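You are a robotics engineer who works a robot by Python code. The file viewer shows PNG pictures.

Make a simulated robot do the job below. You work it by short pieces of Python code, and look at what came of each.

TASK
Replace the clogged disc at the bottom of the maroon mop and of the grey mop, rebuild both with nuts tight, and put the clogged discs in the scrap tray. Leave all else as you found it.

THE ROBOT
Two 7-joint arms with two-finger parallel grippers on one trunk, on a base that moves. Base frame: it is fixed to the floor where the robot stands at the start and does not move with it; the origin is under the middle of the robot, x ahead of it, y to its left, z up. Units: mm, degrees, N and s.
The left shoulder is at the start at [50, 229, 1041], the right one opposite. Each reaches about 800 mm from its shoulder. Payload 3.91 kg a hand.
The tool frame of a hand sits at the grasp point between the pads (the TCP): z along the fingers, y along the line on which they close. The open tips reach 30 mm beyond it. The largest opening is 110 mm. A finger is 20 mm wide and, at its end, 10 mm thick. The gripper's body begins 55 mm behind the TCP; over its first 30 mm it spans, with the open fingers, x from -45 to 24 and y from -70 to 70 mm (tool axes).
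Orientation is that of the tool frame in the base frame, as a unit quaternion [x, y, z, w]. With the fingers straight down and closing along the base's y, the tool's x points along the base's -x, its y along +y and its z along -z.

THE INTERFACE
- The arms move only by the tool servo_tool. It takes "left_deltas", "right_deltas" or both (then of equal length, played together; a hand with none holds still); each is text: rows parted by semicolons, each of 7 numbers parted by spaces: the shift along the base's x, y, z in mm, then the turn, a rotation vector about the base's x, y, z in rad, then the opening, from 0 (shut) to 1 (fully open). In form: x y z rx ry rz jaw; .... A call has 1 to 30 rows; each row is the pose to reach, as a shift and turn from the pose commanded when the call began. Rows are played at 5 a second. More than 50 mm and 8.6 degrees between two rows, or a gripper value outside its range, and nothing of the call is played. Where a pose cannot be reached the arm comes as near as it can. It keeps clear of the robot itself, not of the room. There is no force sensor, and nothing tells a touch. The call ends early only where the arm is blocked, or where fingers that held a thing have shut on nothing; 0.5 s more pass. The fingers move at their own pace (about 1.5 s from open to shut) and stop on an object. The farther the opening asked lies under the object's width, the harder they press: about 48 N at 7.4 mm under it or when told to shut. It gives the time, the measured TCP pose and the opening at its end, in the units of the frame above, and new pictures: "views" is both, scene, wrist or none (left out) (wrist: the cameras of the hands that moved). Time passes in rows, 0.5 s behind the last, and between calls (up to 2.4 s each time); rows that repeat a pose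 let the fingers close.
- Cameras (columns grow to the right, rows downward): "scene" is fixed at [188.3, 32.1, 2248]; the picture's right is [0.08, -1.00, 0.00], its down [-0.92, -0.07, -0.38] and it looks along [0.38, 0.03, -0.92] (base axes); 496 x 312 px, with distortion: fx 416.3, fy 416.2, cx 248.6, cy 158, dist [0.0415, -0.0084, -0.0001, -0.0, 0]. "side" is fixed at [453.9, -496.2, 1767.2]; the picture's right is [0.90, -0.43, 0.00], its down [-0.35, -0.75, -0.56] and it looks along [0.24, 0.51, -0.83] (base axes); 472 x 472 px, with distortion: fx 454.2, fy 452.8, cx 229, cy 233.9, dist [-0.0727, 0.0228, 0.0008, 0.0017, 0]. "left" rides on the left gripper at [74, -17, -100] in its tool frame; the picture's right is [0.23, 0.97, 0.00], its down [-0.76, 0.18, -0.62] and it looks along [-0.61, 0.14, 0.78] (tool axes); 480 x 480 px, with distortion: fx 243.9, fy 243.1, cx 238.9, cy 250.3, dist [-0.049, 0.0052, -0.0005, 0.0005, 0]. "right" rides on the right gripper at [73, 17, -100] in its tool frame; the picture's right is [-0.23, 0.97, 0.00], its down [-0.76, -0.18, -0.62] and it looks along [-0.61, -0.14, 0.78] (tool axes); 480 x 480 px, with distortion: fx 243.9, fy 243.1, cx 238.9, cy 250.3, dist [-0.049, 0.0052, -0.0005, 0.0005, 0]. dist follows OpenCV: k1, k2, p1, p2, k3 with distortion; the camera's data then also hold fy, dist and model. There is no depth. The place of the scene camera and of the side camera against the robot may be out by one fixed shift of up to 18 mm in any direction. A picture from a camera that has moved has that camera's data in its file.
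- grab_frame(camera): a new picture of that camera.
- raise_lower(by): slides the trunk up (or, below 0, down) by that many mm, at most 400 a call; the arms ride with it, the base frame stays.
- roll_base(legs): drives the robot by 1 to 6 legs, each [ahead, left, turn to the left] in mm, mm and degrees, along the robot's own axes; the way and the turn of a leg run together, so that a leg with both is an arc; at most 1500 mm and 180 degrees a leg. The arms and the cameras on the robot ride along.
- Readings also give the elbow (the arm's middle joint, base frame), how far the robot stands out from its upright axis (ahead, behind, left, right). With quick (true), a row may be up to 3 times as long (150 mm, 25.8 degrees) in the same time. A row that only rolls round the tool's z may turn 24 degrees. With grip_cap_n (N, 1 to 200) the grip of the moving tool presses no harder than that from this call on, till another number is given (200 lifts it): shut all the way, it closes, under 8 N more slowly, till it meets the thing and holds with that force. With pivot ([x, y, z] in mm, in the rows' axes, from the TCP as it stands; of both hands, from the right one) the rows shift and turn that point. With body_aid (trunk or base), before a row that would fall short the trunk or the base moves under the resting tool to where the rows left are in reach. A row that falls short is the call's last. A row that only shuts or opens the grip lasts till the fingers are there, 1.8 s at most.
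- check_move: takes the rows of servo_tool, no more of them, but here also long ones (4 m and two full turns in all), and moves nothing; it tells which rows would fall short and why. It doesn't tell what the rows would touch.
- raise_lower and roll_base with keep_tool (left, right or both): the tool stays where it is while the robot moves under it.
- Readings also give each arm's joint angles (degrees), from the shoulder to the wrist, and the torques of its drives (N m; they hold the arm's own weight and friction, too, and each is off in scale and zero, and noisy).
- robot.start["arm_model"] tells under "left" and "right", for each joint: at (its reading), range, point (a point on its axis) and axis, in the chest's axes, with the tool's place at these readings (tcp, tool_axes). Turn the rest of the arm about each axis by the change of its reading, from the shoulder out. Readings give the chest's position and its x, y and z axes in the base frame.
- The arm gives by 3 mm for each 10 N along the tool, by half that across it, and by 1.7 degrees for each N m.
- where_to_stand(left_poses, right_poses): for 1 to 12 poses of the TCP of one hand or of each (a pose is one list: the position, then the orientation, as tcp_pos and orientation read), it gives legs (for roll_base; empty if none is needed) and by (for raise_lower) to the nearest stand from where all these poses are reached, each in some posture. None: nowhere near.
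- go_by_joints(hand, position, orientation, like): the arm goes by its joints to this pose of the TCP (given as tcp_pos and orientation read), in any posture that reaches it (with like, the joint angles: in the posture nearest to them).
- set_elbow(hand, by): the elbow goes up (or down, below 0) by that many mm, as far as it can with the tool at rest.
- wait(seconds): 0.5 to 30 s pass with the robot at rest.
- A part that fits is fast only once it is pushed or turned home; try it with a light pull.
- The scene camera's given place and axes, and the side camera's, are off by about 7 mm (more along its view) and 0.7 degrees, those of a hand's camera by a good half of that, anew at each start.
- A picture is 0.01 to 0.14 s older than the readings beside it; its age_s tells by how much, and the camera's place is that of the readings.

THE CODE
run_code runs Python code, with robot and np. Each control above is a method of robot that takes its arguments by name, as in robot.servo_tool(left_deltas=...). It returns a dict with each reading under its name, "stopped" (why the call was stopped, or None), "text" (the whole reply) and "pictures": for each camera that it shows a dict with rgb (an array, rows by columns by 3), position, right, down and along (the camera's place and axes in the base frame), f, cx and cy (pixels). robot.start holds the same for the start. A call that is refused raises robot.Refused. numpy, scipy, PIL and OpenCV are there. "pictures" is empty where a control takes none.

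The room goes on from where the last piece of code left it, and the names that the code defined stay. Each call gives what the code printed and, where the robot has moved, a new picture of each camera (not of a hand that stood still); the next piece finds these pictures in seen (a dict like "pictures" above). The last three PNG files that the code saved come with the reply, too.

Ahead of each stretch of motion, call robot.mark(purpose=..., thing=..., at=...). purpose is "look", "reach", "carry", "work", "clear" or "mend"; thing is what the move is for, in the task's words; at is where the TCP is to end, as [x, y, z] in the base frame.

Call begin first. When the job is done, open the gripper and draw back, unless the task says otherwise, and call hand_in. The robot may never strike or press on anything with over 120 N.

Request:
begin()

```text
The code runs in /workdir/runs/start0.
t: 0.0
left_tcp_pos: [354.4, 219.8, 1136.3]
left_orientation: [-0.001, 1.0, 0.0, 0.001]
left_width: 109.9
left_joint angles: [-15.3, 141.0, 46.7, 101.4, 142.2, -96.2, 43.1]
left_joint torques: [7.47, 4.27, 3.78, -4.22, 0.07, 0.03, 0.08]
left_elbow: [129.2, 410.5, 1276.9]
right_tcp_pos: [402.9, -108.0, 1164.7]
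right_orientation: [0.002, 1.0, 0.0, 0.0]
right_width: 110.0
right_joint angles: [127.3, 25.5, -83.4, 81.8, -57.1, 115.2, -114.0]
right_joint torques: [12.84, 0.04, 4.65, -2.26, -0.05, -0.05, 0.09]
right_elbow: [277.7, -342.5, 1213.5]
trunk travel left (down, up): [-261.0, 242.0]
robot x, y, heading: [3.6, -4.4, -0.0]
stands out: [447.0, 295.0, 487.0, 410.0]
chest position: [1.1, -0.1, 1040.9]
chest axes: [[1.0, 0.0, 0.0], [0.0, 1.0, 0.0], [0.0, 0.0, 1.0]]
at 0 s; pictures: scene, right, left, side
```

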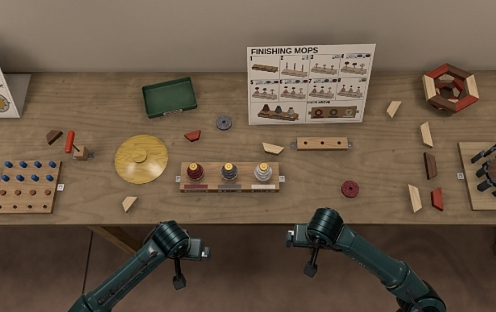

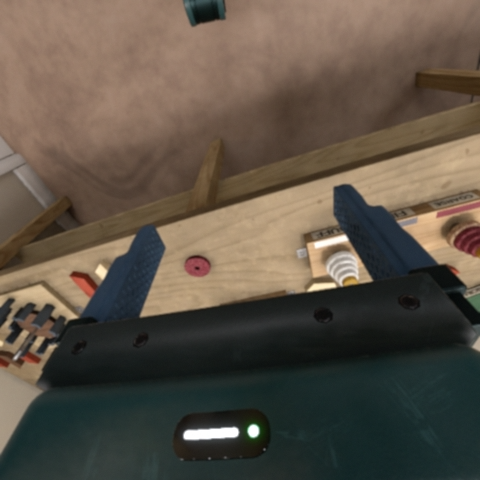

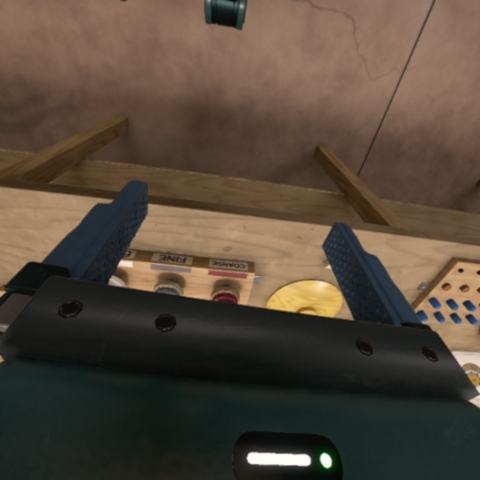

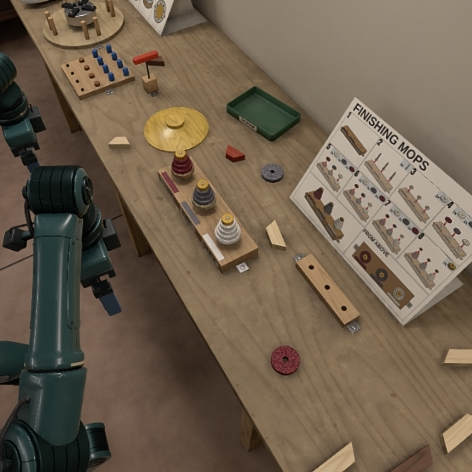

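```python
from PIL import Image
import cv2
print(robot.start.keys())
P=robot.start['pictures']
for k,v in P.items(): print(k,{a:b for a,b in v.items() if a!='rgb'})
def crop(p,box,s,name):
    im=Image.fromarray(p['rgb'] if isinstance(p,dict) else p).crop(box)
    im=im.resize((int(im.width*s),int(im.height*s)),Image.BICUBIC); im.save(name)
crop(P['scene'],(235,35,385,135),7,'a.png')
crop(P['side'],(280,90,472,335),5,'b.png')
crop(P['side'],(140,130,300,290),6,'c.png')
print(robot.start['arm_model'])
```

```text
dict_keys(['stopped', 'text', 't', 'left_tcp_pos', 'left_orientation', 'left_width', 'left_joint angles', 'left_joint torques', 'left_elbow', 'right_tcp_pos', 'right_orientation', 'right_width', 'right_joint angles', 'right_joint torques', 'right_elbow', 'trunk travel left (down, up)', 'robot x, y, heading', 'stands out', 'chest position', 'chest axes', 'pictures', 'arm_model'])
scene {'position': array([ 188.3,   32.1, 2248. ]), 'right': array([ 0.0758, -0.9971,  0.    ]), 'down': array([-0.9218, -0.07  , -0.3813]), 'along': array([ 0.3802,  0.0289, -0.9245]), 'f': 416.3, 'cx': 248.6, 'cy': 158.0, 'fy': 416.2, 'dist': array([ 0.0415, -0.0084, -0.0001, -0.    ,  0.    ]), 'model': 'radial', 'age_s': 0.131}
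right {'position': array([ 329. ,  -92.2, 1264. ]), 'right': array([ 0.2307,  0.973 , -0.0011]), 'down': array([ 0.7622, -0.1801,  0.6217]), 'along': array([ 0.6047, -0.1443, -0.7833]), 'f': 243.9, 'cx': 238.9, 'cy': 250.3, 'fy': 243.1, 'dist': array([-0.049 ,  0.0052, -0.0005,  0.0005,  0.    ]), 'model': 'radial', 'age_s': 0.108}
left {'position': array([ 279.5,  202.3, 1236.1]), 'right': array([-2.268e-01,  9.739e-01, -4.000e-04]), 'down': array([0.762 , 0.1776, 0.6227]), 'along': array([ 0.6066,  0.1409, -0.7824]), 'f': 243.9, 'cx': 238.9, 'cy': 250.3, 'fy': 243.1, 'dist': array([-0.049 ,  0.0052, -0.0005,  0.0005,  0.    ]), 'model': 'radial', 'age_s': 0.107}
side {'position': array([ 453.9, -496.2, 1767.2]), 'right': array([ 0.9034, -0.4288,  0.    ]), 'down': array([-0.354 , -0.7457, -0.5645]), 'along': array([ 0.2421,  0.51  , -0.8254]), 'f': 454.2, 'cx': 229.0, 'cy': 233.9, 'fy': 452.8, 'dist': array([-0.0727,  0.0228,  0.0008,  0.0017,  0.    ]), 'model': 'radial', 'age_s': 0.103}
{'left': {'at': [-15.3, 140.97, 46.74, 101.35, 142.23, -96.21, 43.13], 'range': [[-66.0, 170.0], [-23.0, 147.0], [-147.0, 147.0], [2.0, 144.0], [-164.0, 164.0], [-115.0, 115.0], [-172.0, 172.0]], 'point': [[50.0, 164.6, 0.0], [50.0, 229.0, 0.0], [69.1, 287.6, 69.7], [129.2, 412.9, 237.5], [206.0, 357.9, 263.7], [354.2, 219.5, 285.9], [354.2, 219.4, 230.9]], 'axis': [[0.0, -1.0, 0.0], [0.9646, 0.0, -0.2639], [-0.205, -0.6298, -0.7493], [0.5886, 0.5323, -0.6084], [-0.7264, 0.6786, -0.109], [-0.6826, -0.7308, -0.0006], [-0.0009, 0.0001, 1.0]], 'slides': [False, False, False, False, False, False, False], 'tcp': [354.4, 219.4, 95.9], 'tool_axes': [[-1.0, -0.0015, -0.0009], [-0.0015, 1.0, -0.0001], [0.0009, -0.0001, -1.0]]}, 'right': {'at': [127.31, 25.51, -83.41, 81.8, -57.08, 115.16, -113.98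], 'range': [[-66.0, 170.0], [-23.0, 147.0], [-147.0, 147.0], [2.0, 144.0], [-164.0, 164.0], [-115.0, 115.0], [-172.0, 172.0]], 'point': [[50.0, -164.6, 0.0], [50.0, -229.0, 0.0], [116.8, -269.0, 50.9], [277.9, -344.6, 176.6], [326.9, -276.4, 227.2], [402.5, -107.9, 313.9], [402.4, -107.8, 258.9]], 'axis': [[0.0, -1.0, 0.0], [0.6061, 0.0, -0.7954], [0.7178, -0.4306, 0.5471], [-0.6414, -0.1035, 0.7602], [0.3703, 0.826, 0.425], [-0.9126, 0.4088, 0.0006], [-0.0007, 0.0001, -1.0]], 'slides': [False, False, False, False, False, False, False], 'tcp': [402.3, -107.8, 123.9], 'tool_axes': [[-1.0, 0.0027, 0.0007], [0.0027, 1.0, 0.0001], [-0.0007, 0.0001, -1.0]]}}
at 0 s; pictures: a.png, b.png, c.png
```

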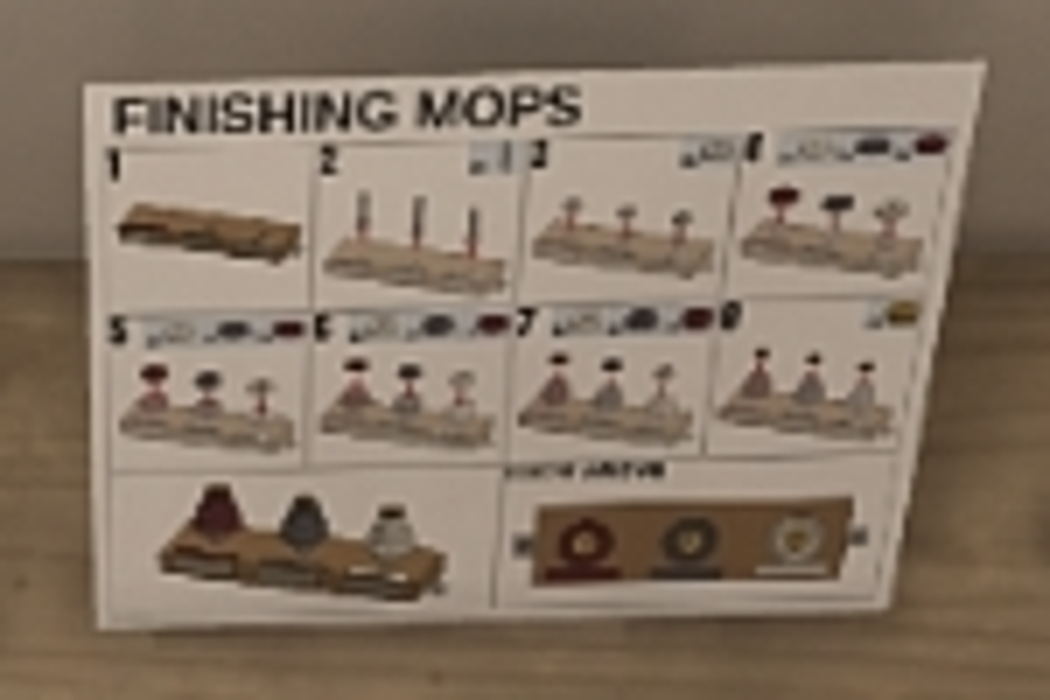

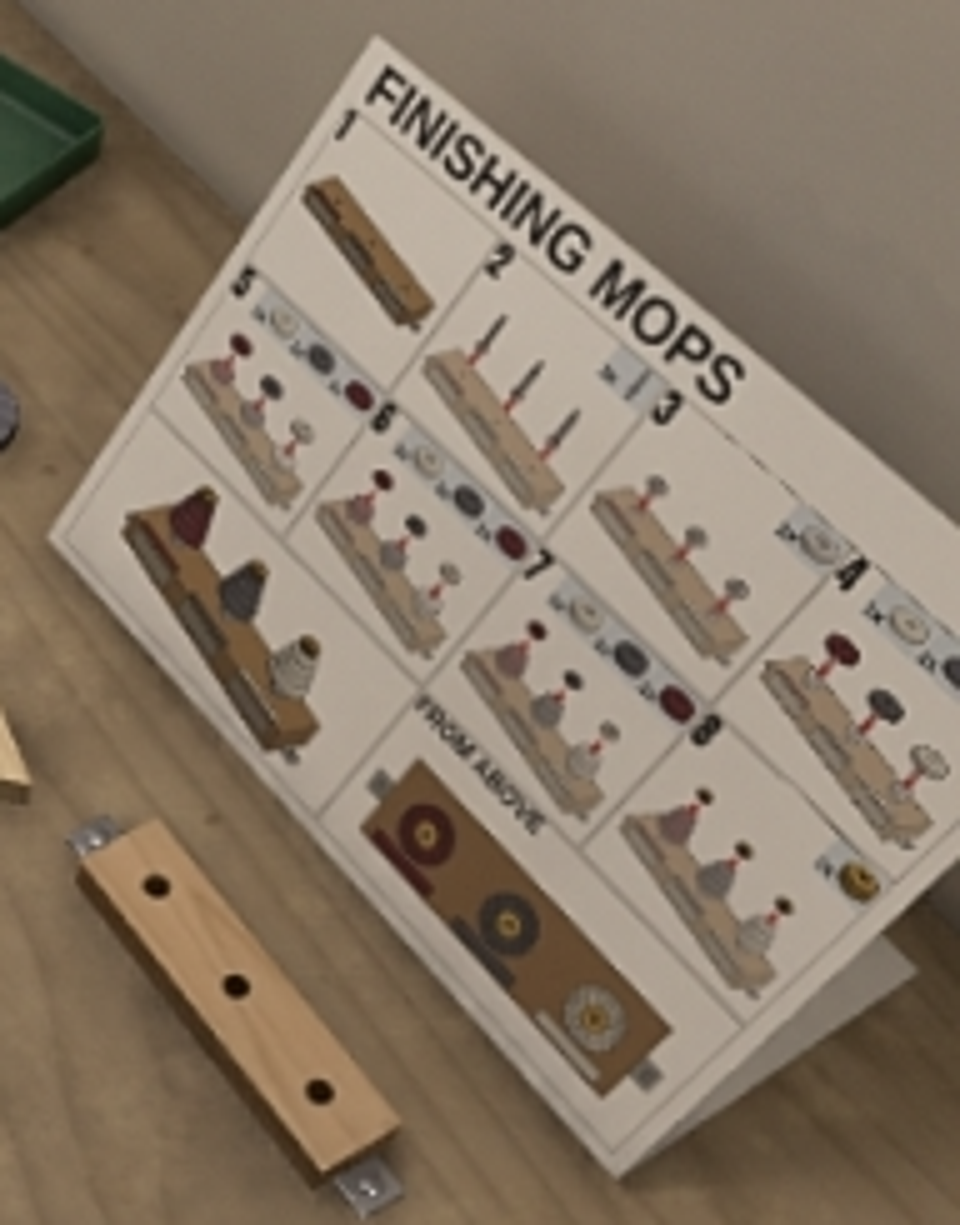

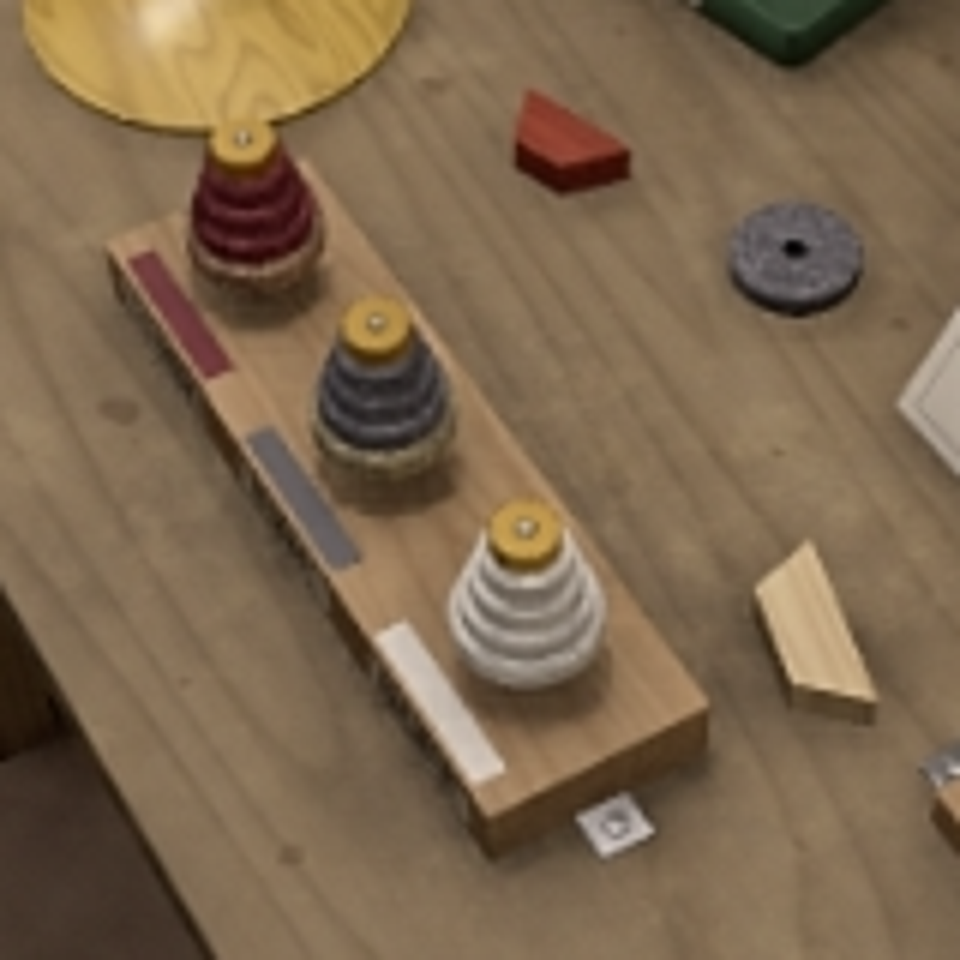

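```python
def grab(cam,n=8):
    ims=[]
    for i in range(n):
        r=robot.grab_frame(camera=cam); p=r['pictures'][cam]; ims.append(p['rgb'].astype(float))
    p=dict(p); p['rgb']=np.clip(np.mean(ims,0)+.5,0,255).astype(np.uint8); return p
S0={c:grab(c,10) for c in ['scene','side','left','right']}
def crop(p,box,s,name):
    im=Image.fromarray(p['rgb'] if isinstance(p,dict) else p).crop(box)
    im=im.resize((int(im.width*s),int(im.height*s)),Image.LANCZOS); im.save(name)
crop(S0['scene'],(165,105,365,205),6,'a.png')
crop(S0['side'],(160,140,260,260),10,'b.png')
crop(S0['right'],(290,185,480,305),6,'c.png')
```

```text
at 0 s; pictures: a.png, b.png, c.png
```

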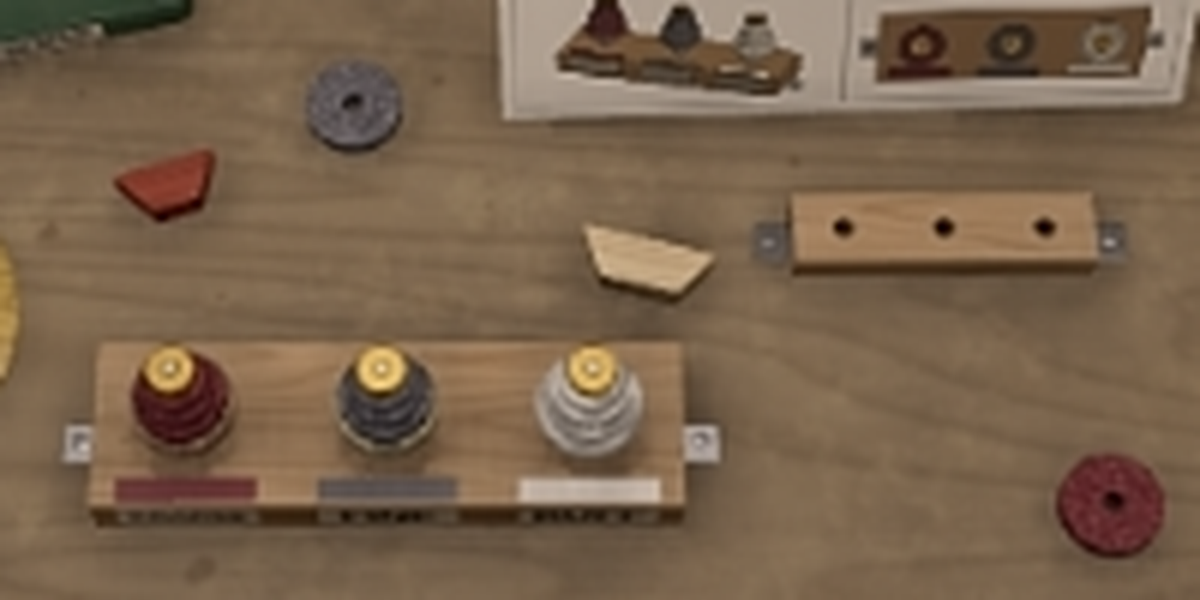

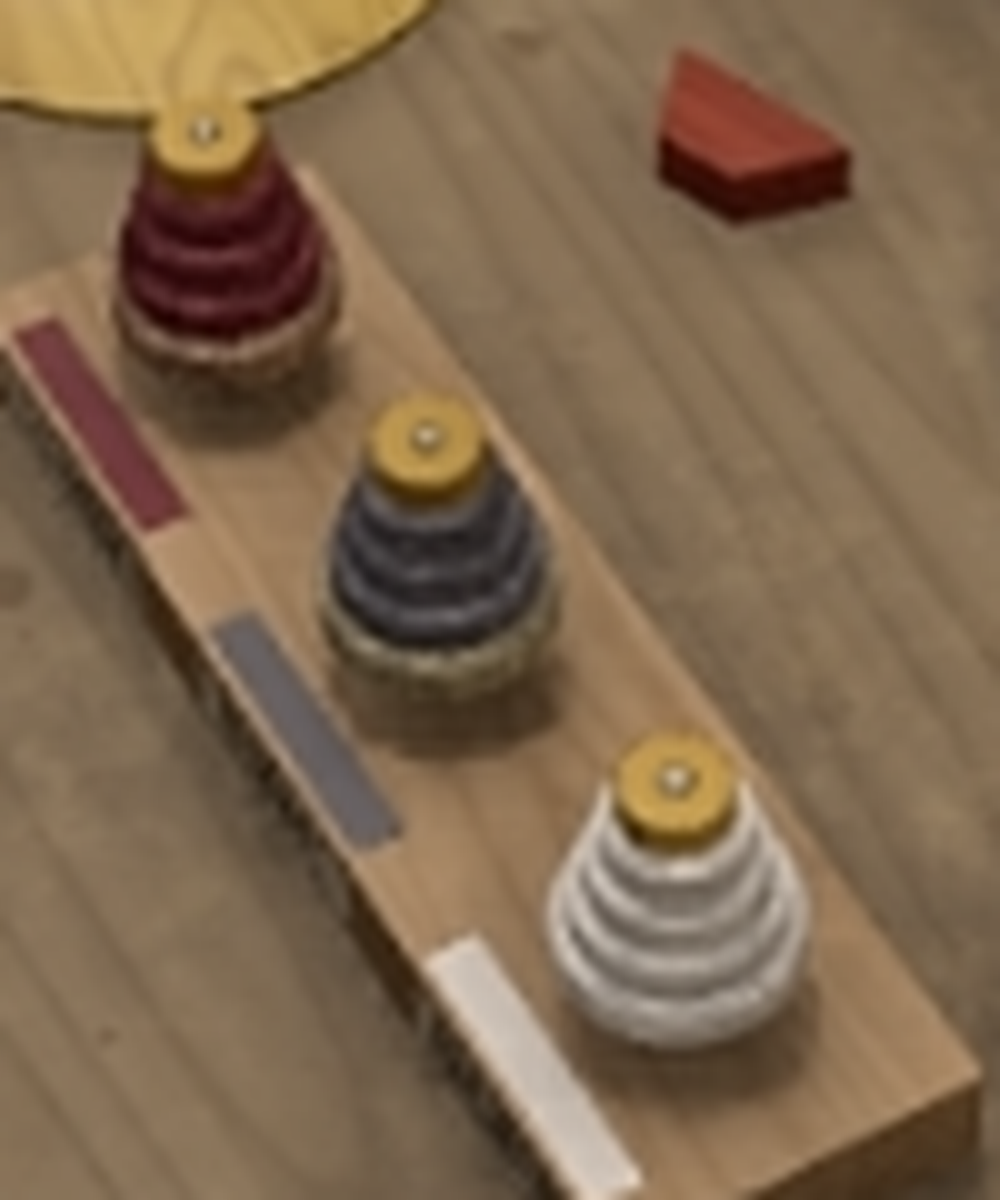

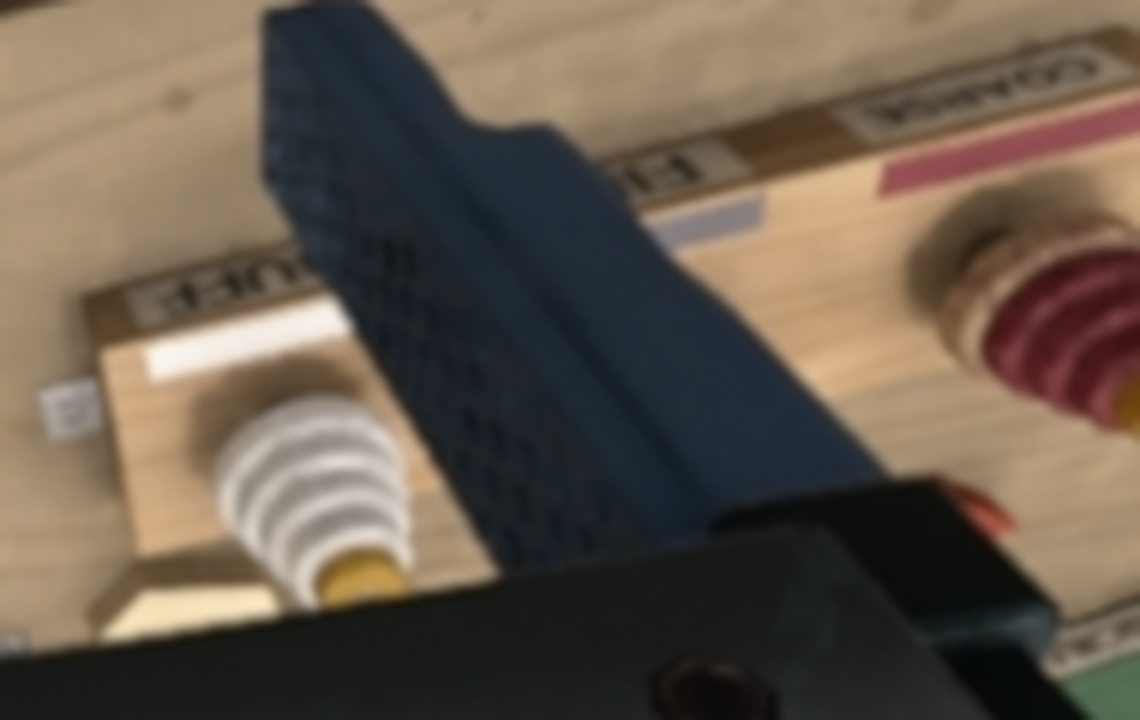

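```python
from scipy.spatial.transform import Rotation as R
from scipy.optimize import least_squares
def K(p): return np.array([[p['f'],0,p['cx']],[0,p.get('fy',p['f']),p['cy']],[0,0,1.]])
def Rc(p): return np.array([p['right'],p['down'],p['along']],float)
def ray(p,uv):
    n=cv2.undistortPoints(np.array([[uv]],float),K(p),np.array(p['dist'],float))[0,0]
    d=Rc(p).T@np.array([n[0],n[1],1]); return np.array(p['position'],float),d/np.linalg.norm(d)
def proj(p,X):
    X=np.atleast_2d(np.array(X,float)); c=(X-np.array(p['position']))@Rc(p).T
    return cv2.projectPoints(c,np.zeros(3),np.zeros(3),K(p),np.array(p['dist'],float))[0][:,0]
def onz(p,uv,z):
    o,d=ray(p,uv); return o+d*(z-o[2])/d[2]
def tri(obs):
    A=np.zeros((3,3));b=np.zeros(3);rs=[ray(p,uv) for p,uv in obs]
    for o,d in rs: M=np.eye(3)-np.outer(d,d);A+=M;b+=M@o
    X=np.linalg.solve(A,b); return X,[round(float(np.linalg.norm(np.cross(X-o,d))),1) for o,d in rs]
def un(box,s,uv): return (box[0]+(uv[0]+.5)/s-.5, box[1]+(uv[1]+.5)/s-.5)
sc=lambda u,v:un((165,105),6,(u,v)); sd=lambda u,v:un((160,140),10,(u,v)); sd6=lambda u,v:un((140,130),6,(u,v)); sd5=lambda u,v:un((280,90),5,(u,v)); rr=lambda u,v:un((290,185),6,(u,v))
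pts={'nutM':(sc(170,368),sd(204,130)),'nutG':(sc(381,368),sd(428,436)),'nutW':(sc(592,368),sd(676,779)),
'greyspare':(sc(353,101),sd6(795,247)),'screwR':(sc(702,441),sd6(616,823)),'h1':(sc(843,227),sd5(156,886)),'h2':(sc(944,227),sd5(235,986)),'h3':(sc(1045,227),sd5(319,1091)),
'marspare':(sc(1113,500),(285.5,358.5)),'cornerFR':(sc(686,506),sd6(489,818)),'cornerBR':(sc(683,343),sd6(708,705)),'cornerFL':(sc(89,506),sd6(108,243))}
np.set_printoptions(precision=2,suppress=True,linewidth=150)
for k,(a,b) in pts.items(): print(k,tri([(S0['scene'],a),(S0['side'],b)]))
print(tri([(S0['scene'],pts['screwR'][0]),(S0['side'],pts['screwR'][1]),(S0['right'],rr(72,408))]))
print(tri([(S0['scene'],pts['cornerFR'][0]),(S0['side'],pts['cornerFR'][1]),(S0['right'],rr(102,350))]))
print(tri([(S0['scene'],pts['marspare'][0]),(S0['side'],pts['marspare'][1]),(S0['right'],(197.5,267))]))
crop(S0['left'],(100,230,360,330),5,'a.png')
crop(S0['side'],(215,75,315,195),8,'b.png')
crop(S0['right'],(160,230,320,320),7,'c.png')
```

```text
nutM (array([673.8 , 251.77, 981.22]), [5.8, 5.8])
nutG (array([682.11, 137.04, 984.29]), [6.6, 6.6])
nutW (array([689.7 ,  22.69, 988.42]), [7.1, 7.1])
greyspare (array([892.47, 178.1 , 886.73]), [5.8, 5.8])
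screwR (array([693.66, -44.46, 879.28]), [8.8, 8.8])
h1 (array([ 823.8 , -120.95,  904.03]), [7.3, 7.3])
h2 (array([ 826.37, -179.72,  908.64]), [7.5, 7.5])
h3 (array([ 828.93, -237.94,  913.6 ]), [7.9, 7.9])
marspare (array([ 671.15, -277.02,  897.04]), [10.4, 10.4])
cornerFR (array([645.44, -35.52, 903.89]), [9.2, 9.2])
cornerBR (array([739.67, -29.43, 911.36]), [7.3, 7.3])
cornerFL (array([622.05, 303.02, 891.57]), [7.5, 7.5])
(array([698.27, -37.8 , 850.69]), [9.9, 14.5, 9.7])
(array([647.97, -29.92, 880.85]), [9.2, 13.9, 8.5])
(array([ 679.4 , -274.86,  857.33]), [13.4, 15.5, 9.0])
at 0 s; pictures: a.png, b.png, c.png
```

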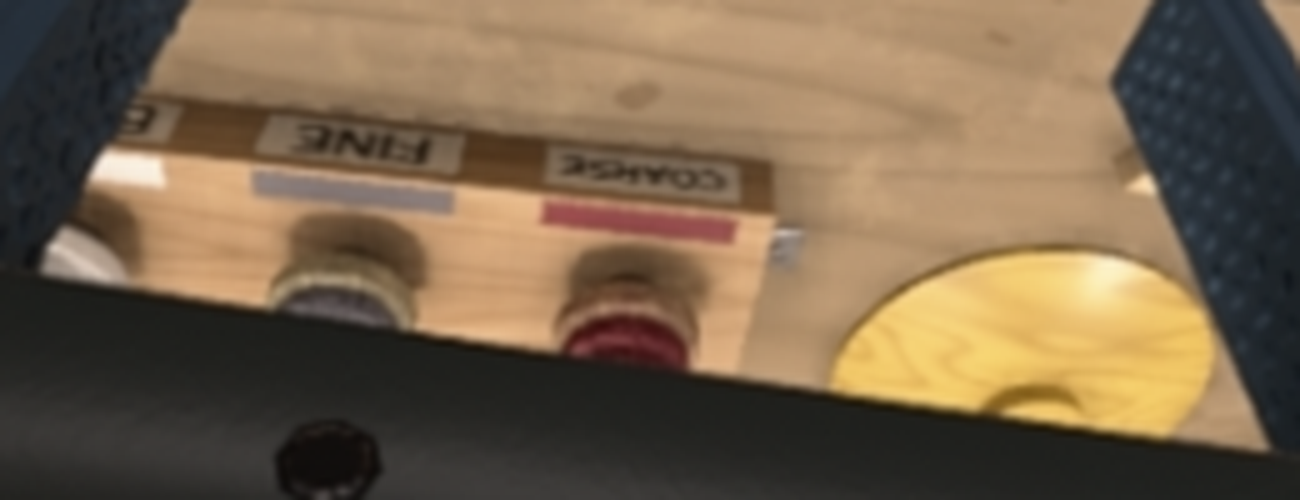

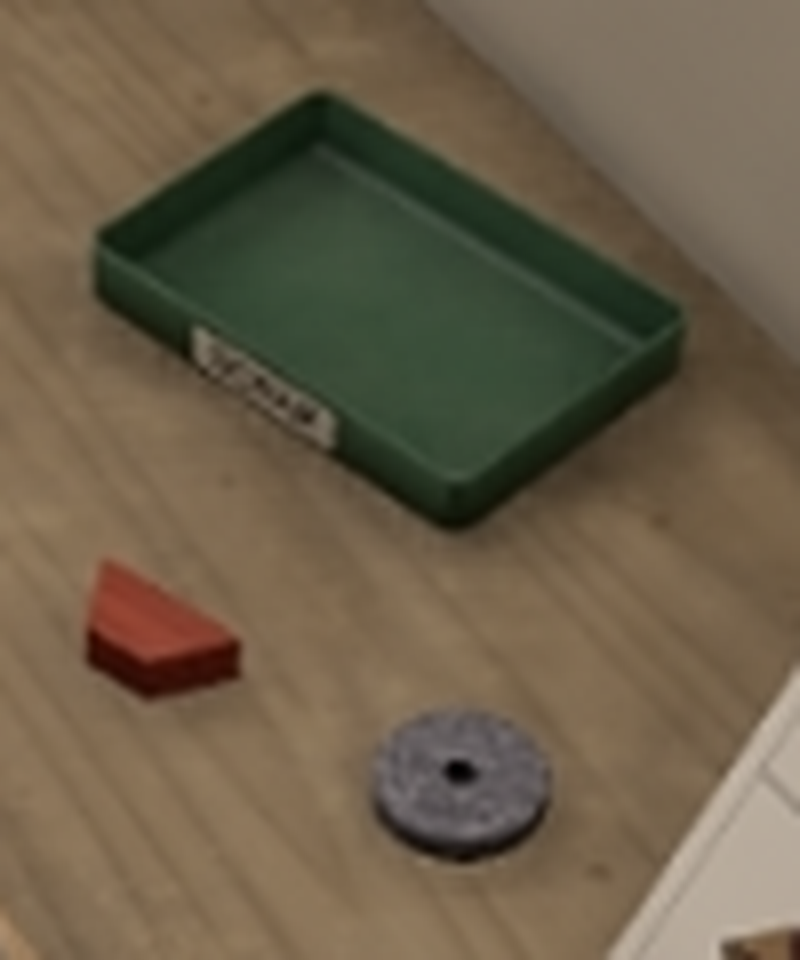

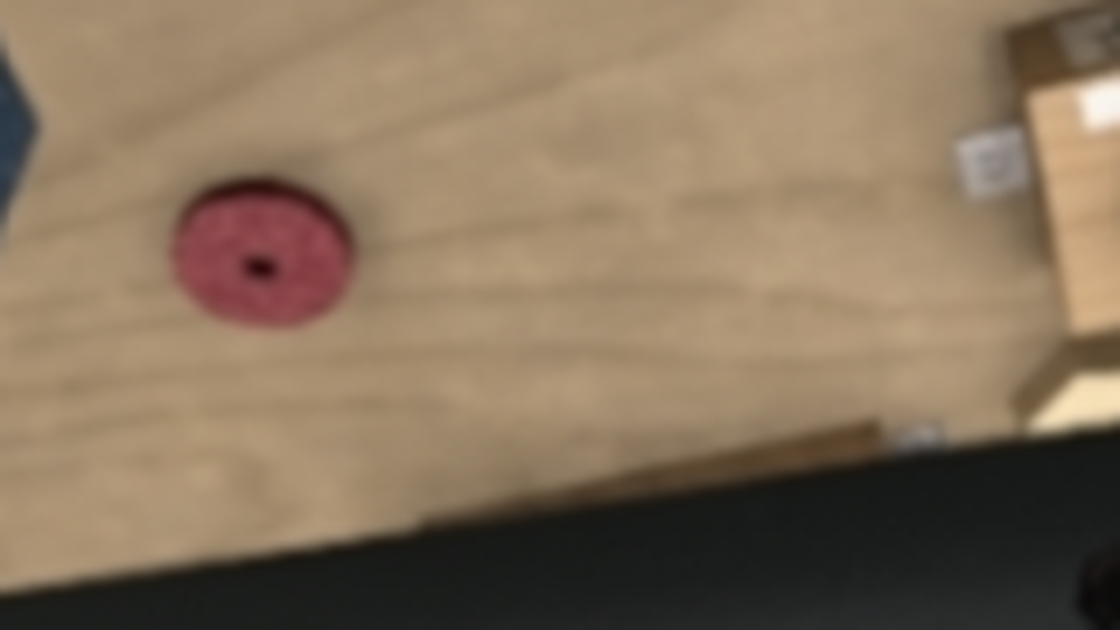

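```python
ll=lambda u,v:un((100,230),5,(u,v)); r7=lambda u,v:un((160,230),7,(u,v))
for c in S0: S0[c]['cam']=c
OBS=[]
def add(name,p,uv,s=0.5): OBS.append((name,p,np.array(uv,float),s))
for k,(a,b) in pts.items(): add(k,S0['scene'],a); add(k,S0['side'],b)
add('screwR',S0['right'],r7(993,163)); add('cornerFR',S0['right'],r7(1028,97)); add('marspare',S0['right'],r7(260,267)); add('nutW',S0['right'],rr(370,598),1.5)
add('cornerFL',S0['left'],ll(775,215)); add('screwL',S0['left'],ll(787,243),1); add('screwL',S0['scene'],sc(81,443))
# colour strips corners
add('mFL',S0['scene'],sc(115,502));add('mFL',S0['side'],sd(12,332));add('mFL',S0['left'],ll(736,221))
add('mBL',S0['scene'],sc(117,479));add('mBL',S0['side'],sd(55,318));add('mBL',S0['left'],ll(734,244))
add('mFR',S0['scene'],sc(256,502));add('mFR',S0['side'],sd(145,533));add('mFR',S0['left'],ll(542,200));add('mFR',S0['right'],rr(884,163))
add('mBR',S0['scene'],sc(257,479));add('mBR',S0['side'],sd(190,515));add('mBR',S0['left'],ll(541,224));add('mBR',S0['right'],rr(878,198))
add('gFL',S0['scene'],sc(318,502));add('gFL',S0['side'],sd(210,627));add('gFL',S0['left'],ll(453,191));add('gFL',S0['right'],rr(765,193))
add('gBL',S0['scene'],sc(319,479));add('gBL',S0['side'],sd(255,610));add('gBL',S0['left'],ll(453,215));add('gBL',S0['right'],rr(760,228))
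add('gFR',S0['scene'],sc(458,502));add('gFR',S0['side'],sd(358,850));add('gFR',S0['left'],ll(252,170))
add('gBR',S0['scene'],sc(458,479));add('gBR',S0['side'],sd(405,832));add('gBR',S0['left'],ll(254,195))
add('wFL',S0['scene'],sc(519,502));add('wFL',S0['side'],sd(428,957));add('wFL',S0['left'],ll(161,161))
add('wBL',S0['scene'],sc(519,479));add('wBL',S0['side'],sd(474,936));add('wBL',S0['left'],ll(166,187))
add('wFR',S0['scene'],sc(661,502));add('wFR',S0['side'],sd6(477,782));add('wFR',S0['right'],rr(145,346))
add('wBR',S0['scene'],sc(660,479));add('wBR',S0['side'],sd6(505,769));add('wBR',S0['right'],rr(150,381))
add('knot1',S0['scene'],sc(200,568),.7);add('knot1',S0['side'],sd6(118,408),.7);add('knot1',S0['left'],ll(637,95),.7);add('knot1',S0['right'],rr(935,5),1)
add('knot2',S0['side'],sd6(290,855));add('knot2',S0['right'],rr(178,98))
def corr(p,c):
    q=dict(p); M=Rc(p); U,_,Vt=np.linalg.svd(M); M=U@Vt
    q['position']=np.array(p['position'])+M.T@c[:3]
    M2=R.from_rotvec(np.radians(c[3:6])).as_matrix()@M
    q['right'],q['down'],q['along']=M2; return q
CAMS=['scene','side','left','right']
GROUPS=[['mFL','mBL','mFR','mBR','gFL','gBL','gFR','gBR','wFL','wBL','wFR','wBR','cornerFR','cornerBR','cornerFL'],['nutM','nutG','nutW'],['h1','h2','h3'],['greyspare','marspare'],['knot1','knot2'],['screwL','screwR']]
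def BA(verbose=True):
    global CAL,PT
    names=sorted({o[0] for o in OBS})
    X0=[tri([(o[1],o[2]) for o in OBS if o[0]==n])[0] for n in names]
    def f(x):
        c=dict(zip(CAMS,x[:24].reshape(4,6))); X=dict(zip(names,x[24:].reshape(-1,3))); r=[]; cache={}
        for n,p,uv,s in OBS:
            if id(p) not in cache: cache[id(p)]=corr(p,c[p['cam']])
            r+=list((proj(cache[id(p)],X[n])[0]-uv)/s)
        for k in CAMS:
            r+=list(c[k]/(np.array([11,11,14,.5,.5,.5]) if k in('scene','side') else np.array([2.5,2.5,3,.3,.3,.3])))
        for g in GROUPS:
            z=np.array([X[n][2] for n in g if n in X]); r+=list((z-z.mean())/.3)
        return np.array(r)
    s=least_squares(f,np.r_[np.zeros(24),np.ravel(X0)],loss='soft_l1',f_scale=2)
    CAL=dict(zip(CAMS,s.x[:24].reshape(4,6))); PT=dict(zip(names,s.x[24:].reshape(-1,3)))
    if verbose:
        print('rms',np.sqrt(np.mean(s.fun[:2*len(OBS)]**2))); print(CAL)
        for n in names: print(n,PT[n])
BA()
C0={c:corr(S0[c],CAL[c]) for c in CAMS}
zt=PT['knot1'][2]
for uv in [(20,228),(150,225),(250,224),(450,223)]: print('edge',onz(C0['scene'],uv,zt))
for uv in [(142,87),(190,77),(197,105),(147,116)]: print('tray',onz(C0['scene'],uv,zt+25))
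for c,uv in [('right',(216,141)),('right',(418,78)),('left',(126,124)),('left',(320,150))]: print('leg foot',onz(C0[c],uv,0))
```

```text
rms 0.32533780809796053
{'scene': array([-2.21,  3.14,  9.5 ,  0.  ,  0.38,  0.56]), 'side': array([ -3.63,   8.3 , -15.28,   0.39,   0.38,  -0.19]), 'left': array([ 0.11,  0.64,  2.76,  0.09, -0.04, -0.2 ]), 'right': array([-0.38, -0.05, -2.37, -0.05, -0.05,  0.05])}
cornerBR [743.01 -19.23 873.22]
cornerFL [613.71 312.93 873.15]
cornerFR [643.92 -27.74 873.2 ]
gBL [641.77 184.23 873.21]
gBR [648.68 104.13 873.22]
gFL [628.51 183.18 873.21]
gFR [635.43 103.38 873.21]
greyspare [899.04 195.06 848.99]
h1 [ 834.26 -112.39  857.84]
h2 [ 839.5  -172.96  857.85]
h3 [ 845.06 -233.48  857.85]
knot1 [592.78 250.04 836.63]
knot2 [574.33   9.57 836.63]
mBL [631.66 300.1  873.21]
mBR [638.51 220.18 873.22]
mFL [618.77 298.54 873.23]
mFR [625.24 218.85 873.22]
marspare [ 676.78 -275.66  848.97]
nutG [679.3  148.24 959.54]
nutM [668.95 263.77 959.55]
nutW [689.18  32.74 959.53]
screwL [662.15 332.02 839.31]
screwR [695.76 -34.65 839.34]
wBL [651.82  68.97 873.23]
wBR [659.06 -11.64 873.24]
wFL [638.53  67.69 873.21]
wFR [645.37 -12.59 873.19]
edge [443.47 833.34 836.63]
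edge [489.31 401.09 836.63]
edge [521.77  62.02 836.63]
edge [ 585.87 -612.    836.63]
tray [1012.1   519.93  861.63]
tray [1073.09  343.26  861.63]
tray [952.59 299.79 861.63]
tray [889.88 478.69 861.63]
leg foot [ 607.83 -275.43    0.  ]
leg foot [544.35 659.47   0.  ]
leg foot [ 623.86 -254.42    0.  ]
leg foot [534.95 673.77   0.  ]
at 0 s; pictures: none, as the robot has not moved
```

```python
def gam(p,g=.6): return (255*(p['rgb']/255.)**g).astype(np.uint8)
crop(gam(S0['scene']),(0,0,496,312),2.6,'a.png'); crop(gam(S0['side']),(0,0,472,472),2.4,'b.png')
D=[0,1,0,0]
print(robot.where_to_stand(left_poses=[[669,264,985]+D,[679,148,1060]+D,[899,195,868]+D,[950,430,880]+D,[970,360,880]+D],right_poses=[[677,-276,868]+D,[669,264,1060]+D,[669,264,920]+D])['text'])
print(robot.where_to_stand(left_poses=[[669,264,985]+D,[679,148,1060]+D,[899,195,868]+D],right_poses=[[677,-276,868]+D,[669,264,1060]+D,[669,264,920]+D])['text'])
AM=robot.start['arm_model']
def FK(h,q,full=False):
    m=AM[h]; Rm=np.eye(3); t=np.zeros(3); ps=[]
    for i in range(7):
        a=np.array(m['axis'][i]);a=a/np.linalg.norm(a);p=np.array(m['point'][i]); ps.append(Rm@p+t)
        Ri=R.from_rotvec(a*np.radians(q[i]-m['at'][i])).as_matrix()
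        t=t+Rm@(p-Ri@p); Rm=Rm@Ri
    out=(Rm@np.array(m['tcp'])+t, Rm@np.array(m['tool_axes']).T)
    return out+(ps,) if full else out
for h in AM:
    p=np.array(AM[h]['point']); print(np.linalg.norm(p[3]-p[1]),np.linalg.norm(p[5]-p[3]))
```

```text
legs: None
by: None
legs: None
by: None
310.64143316692315 300.61789700548434
310.6273168927678 300.671481853534
at 0 s; pictures: scene, side, a.png, b.png
```

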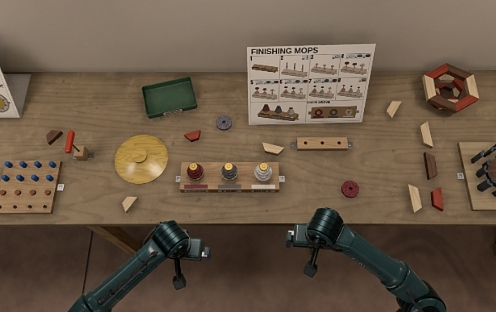

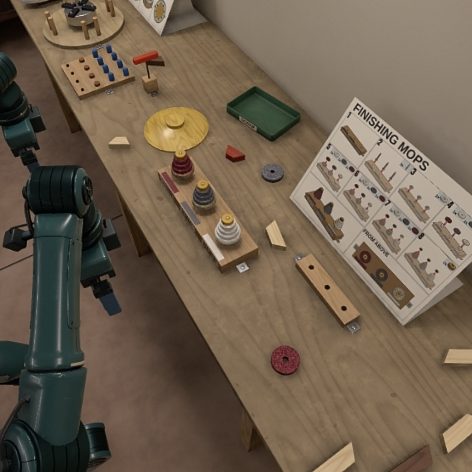

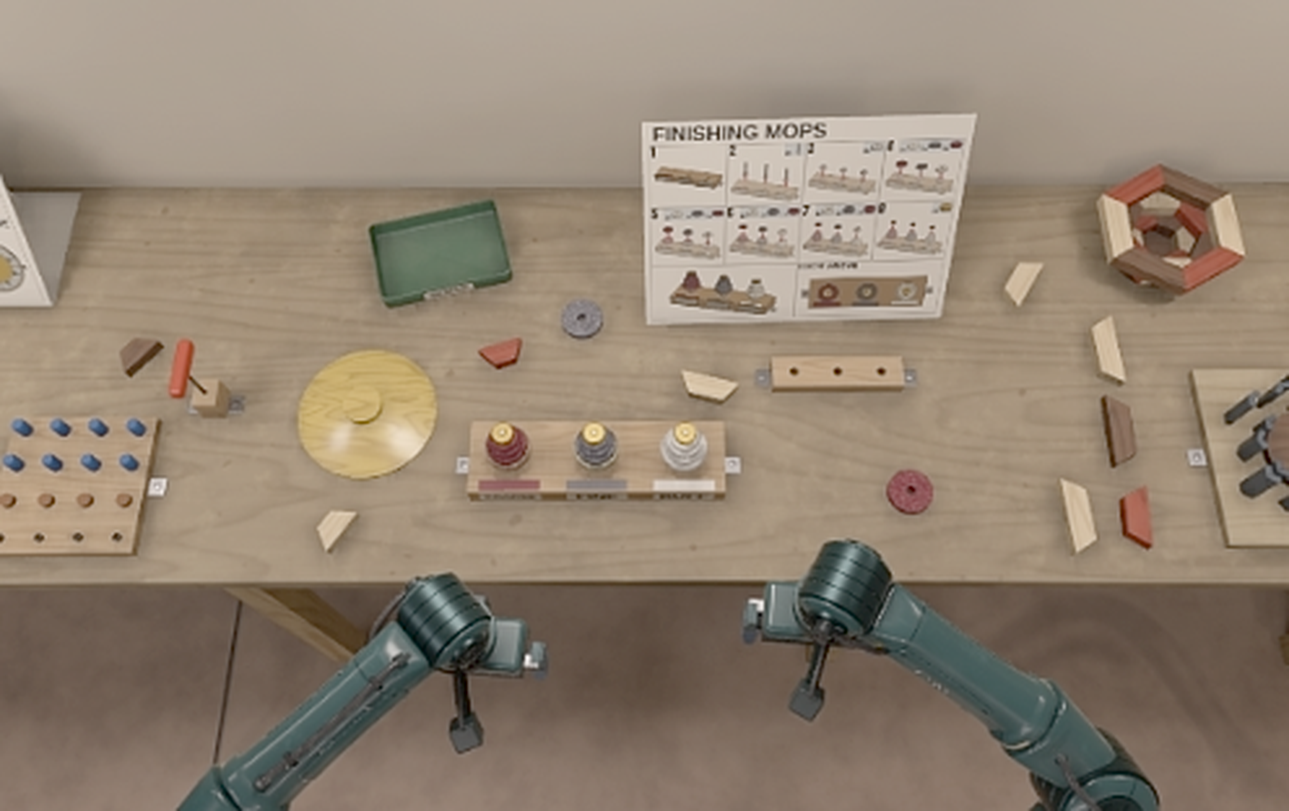

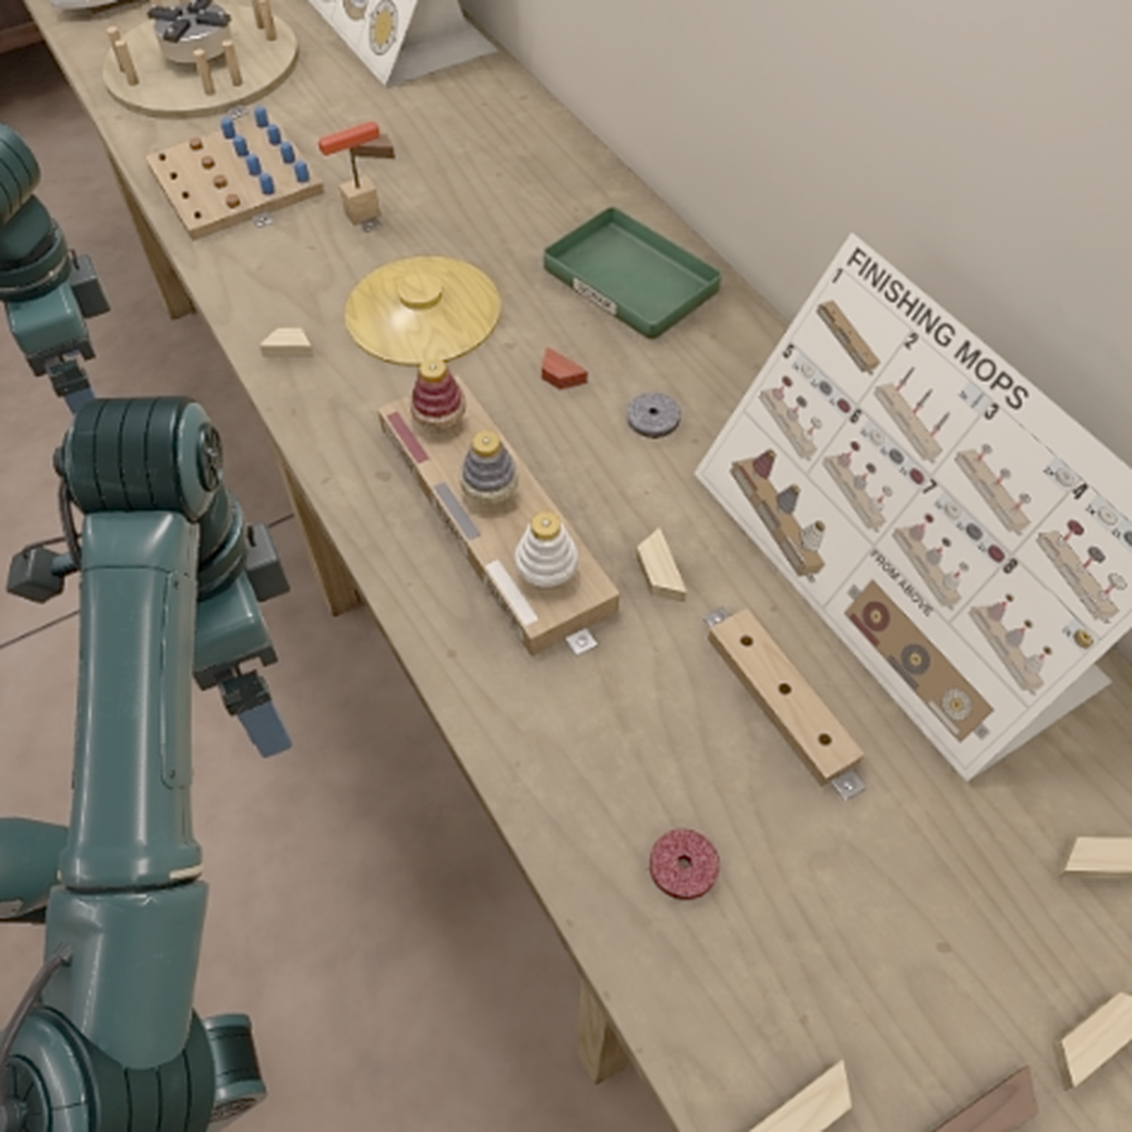

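```python
def w(l=None,r=None):
    kw={}
    if l: kw['left_poses']=[list(p)+D if len(p)==3 else p for p in l]
    if r: kw['right_poses']=[list(p)+D if len(p)==3 else p for p in r]
    print(l,r,robot.where_to_stand(**kw)['text'].replace('\n',' '))
w([[669,264,985]]); w([[899,195,868]]); w([[950,430,880]]); w(None,[[677,-276,868]]); w(None,[[669,264,1060]]); w(None,[[677,-276,868],[669,264,1020],[669,264,920]])
w([[669,264,985],[899,195,868],[679,148,1040]]); w([[669,264,985],[899,195,868],[679,148,1040],[950,430,880]])
w([[669,264,985],[899,195,868],[679,148,1040]],[[677,-276,868]])
```

```text
[[669, 264, 985]] None legs: [[150.0, 0.0, 0.0]] by: 0.0
[[899, 195, 868]] None legs: [[300.0, 0.0, 0.0], [0.0, 0.0, -15.0]] by: 0.0
[[950, 430, 880]] None legs: [[225.0, 300.0, 0.0], [0.0, 0.0, -60.0]] by: 0.0
None [[677, -276, 868]] legs: [[150.0, 0.0, 0.0]] by: 0.0
None [[669, 264, 1060]] legs: [[225.0, 225.0, 0.0]] by: 100.0
None [[677, -276, 868], [669, 264, 1020], [669, 264, 920]] legs: [[225.0, 225.0, 0.0]] by: 100.0
[[669, 264, 985], [899, 195, 868], [679, 148, 1040]] None legs: [[300.0, 0.0, 0.0], [0.0, 0.0, -15.0]] by: 0.0
[[669, 264, 985], [899, 195, 868], [679, 148, 1040], [950, 430, 880]] None legs: [[300.0, 0.0, 0.0], [0.0, 0.0, -30.0]] by: 0.0
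[[669, 264, 985], [899, 195, 868], [679, 148, 1040]] [[677, -276, 868]] legs: [[300.0, 0.0, 0.0], [0.0, 0.0, -15.0]] by: 0.0
at 0 s; pictures: scene, side
```

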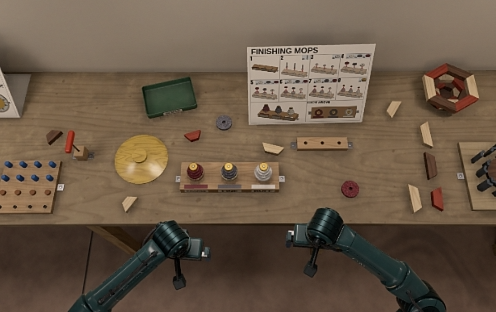

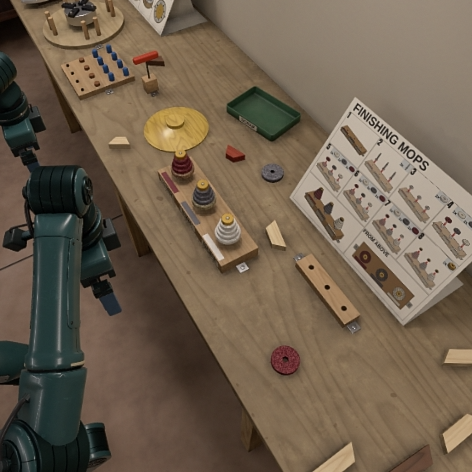

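```python
for z in (0,50,100,300):
    print(z,onz(C0['left'],(225,27),z),onz(C0['right'],(205,22),z),onz(C0['left'],(122,1),z),onz(C0['side'],(108,440),z))
crop(gam(S0['left']),(0,0,480,240),2.5,'a.png'); crop(gam(S0['right']),(0,0,480,240),2.5,'b.png')
def Rz(a): return R.from_euler('z',a,degrees=True)
RD=R.from_quat([0,1,0,0])
def IK(h,pos,Rt,q0,base=(300,100,-5),cz=1121):
    B=Rz(base[2]).as_matrix(); p=B.T@(np.array(pos)-[base[0],base[1],cz]); Rm=B.T@Rt.as_matrix()
    rg=np.array(AM[h]['range'])
    def f(q):
        a,b=FK(h,q); return np.r_[a-p,R.from_matrix(b@Rm.T).as_rotvec()*300,(q-q0)*.01]
    s=least_squares(f,np.clip(q0,rg[:,0]+3,rg[:,1]-3),bounds=(rg[:,0]+2,rg[:,1]-2)); return s.x,np.linalg.norm(s.fun[:6])
for cz in (1041,1100,1150):
    print(cz)
    q=np.array(AM['left']['at'])
    for p in [(669,264,1050),(669,264,980),(669,264,920),(790,170,865),(950,430,880),(899,195,868),(679,148,1040),(679,148,920)]:
        q,e=IK('left',p,RD,q,cz=cz); print(p,q.round(0),round(e,1))
    q=np.array(AM['right']['at'])
    for p in [(677,-276,868),(669,264,1020),(669,264,920),(679,148,980)]:
        q,e=IK('right',p,RD,q,cz=cz); print('R',p,q.round(0),round(e,1))
```

```text
0 [185.54 128.74   0.  ] [ 166.56 -191.56    0.  ] [ 190.58 -257.14    0.  ] [152.11 -55.39   0.  ]
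50 [189.43 131.74  50.  ] [ 172.92 -187.64   50.  ] [ 194.27 -238.51   50.  ] [160.33 -68.16  50.  ]
100 [193.32 134.75 100.  ] [ 179.27 -183.71  100.  ] [ 197.95 -219.87  100.  ] [168.55 -80.93 100.  ]
300 [208.89 146.77 300.  ] [ 204.69 -168.02  300.  ] [ 212.71 -145.33  300.  ] [ 201.44 -131.99  300.  ]
1041
(669, 264, 1050) [-19. 141.  43. 114. 138. -81.  54.] 0.0
(669, 264, 980) [-25. 141.  39. 122. 131. -70.  58.] 0.0
(669, 264, 920) [-31. 142.  35. 126. 123. -60.  62.] 0.0
(790, 170, 865) [-64. 145.  61. 103. 108. -69.  65.] 43.3
(950, 430, 880) [-64. 145.  37.  56. 129. -72.  10.] 29.3
(899, 195, 868) [-64. 145.  57.  88. 112. -67.  48.] 81.4
(679, 148, 1040) [-60. 145.  90. 109. 119. -95.  81.] 23.4
(679, 148, 920) [-64. 145.  75. 118. 109. -79.  84.] 19.7
R (677, -276, 868) [ 104.   72. -103.  112.  -86.   88. -146.] 0.0
R (669, 264, 1020) [ 119.  -21.  -90.   60.  -61.   94. -103.] 1.0
R (669, 264, 920) [110. -21. -98.  69. -67.  83. -99.] 0.0
R (679, 148, 980) [ 116.    1.  -95.   88.  -64.   87. -100.] 0.0
1100
(669, 264, 1050) [-24. 141.  40. 121. 132. -72.  57.] 0.0
(669, 264, 980) [-31. 142.  36. 126. 123. -61.  62.] 0.0
(669, 264, 920) [-39. 145.  32. 128. 114. -51.  67.] 0.0
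(790, 170, 865) [-64. 145.  52. 106. 106. -58.  65.] 61.3
(950, 430, 880) [-64. 145.  29.  62. 134. -61.  10.] 44.6
(899, 195, 868) [-64. 145.  49.  91. 112. -57.  49.] 97.5
(679, 148, 1040) [-64. 145.  86. 114. 114. -89.  83.] 17.4
(679, 148, 920) [-64. 145.  65. 121. 104. -69.  84.] 30.7
R (677, -276, 868) [  98.   71. -108.  111.  -91.   80. -145.] 0.0
R (669, 264, 1020) [111. -20. -91.  66. -69.  91. -99.] 0.0
R (669, 264, 920) [ 101.  -21. -100.   70.  -75.   81.  -96.] 0.0
R (679, 148, 980) [108.   2. -96.  92. -72.  84. -97.] 0.0
1150
(669, 264, 1050) [-29. 141.  38. 125. 125. -65.  61.] 0.0
(669, 264, 980) [-38. 144.  33. 128. 115. -53.  67.] 0.0
(669, 264, 920) [-48. 145.  32. 127. 103. -47.  74.] 0.0
(790, 170, 865) [-64. 145.  45. 108. 103. -50.  66.] 82.6
(950, 430, 880) [-64. 145.  23.  68. 136. -52.  11.] 63.9
(899, 195, 868) [-64. 145.  43.  94. 111. -50.  50.] 116.8
(679, 148, 1040) [-64. 145.  77. 117. 110. -81.  84.] 18.6
(679, 148, 920) [-64. 145.  56. 123.  99. -60.  85.] 46.6
R (677, -276, 868) [  93.   69. -111.  109.  -95.   72. -145.] 0.0
R (669, 264, 1020) [105. -20. -94.  69. -74.  87. -97.] 0.0
R (669, 264, 920) [  94.  -21. -101.   70.  -82.   79.  -95.] 0.0
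R (679, 148, 980) [101.   1. -97.  93. -79.  82. -95.] 0.0
at 0 s; pictures: a.png, b.png
```

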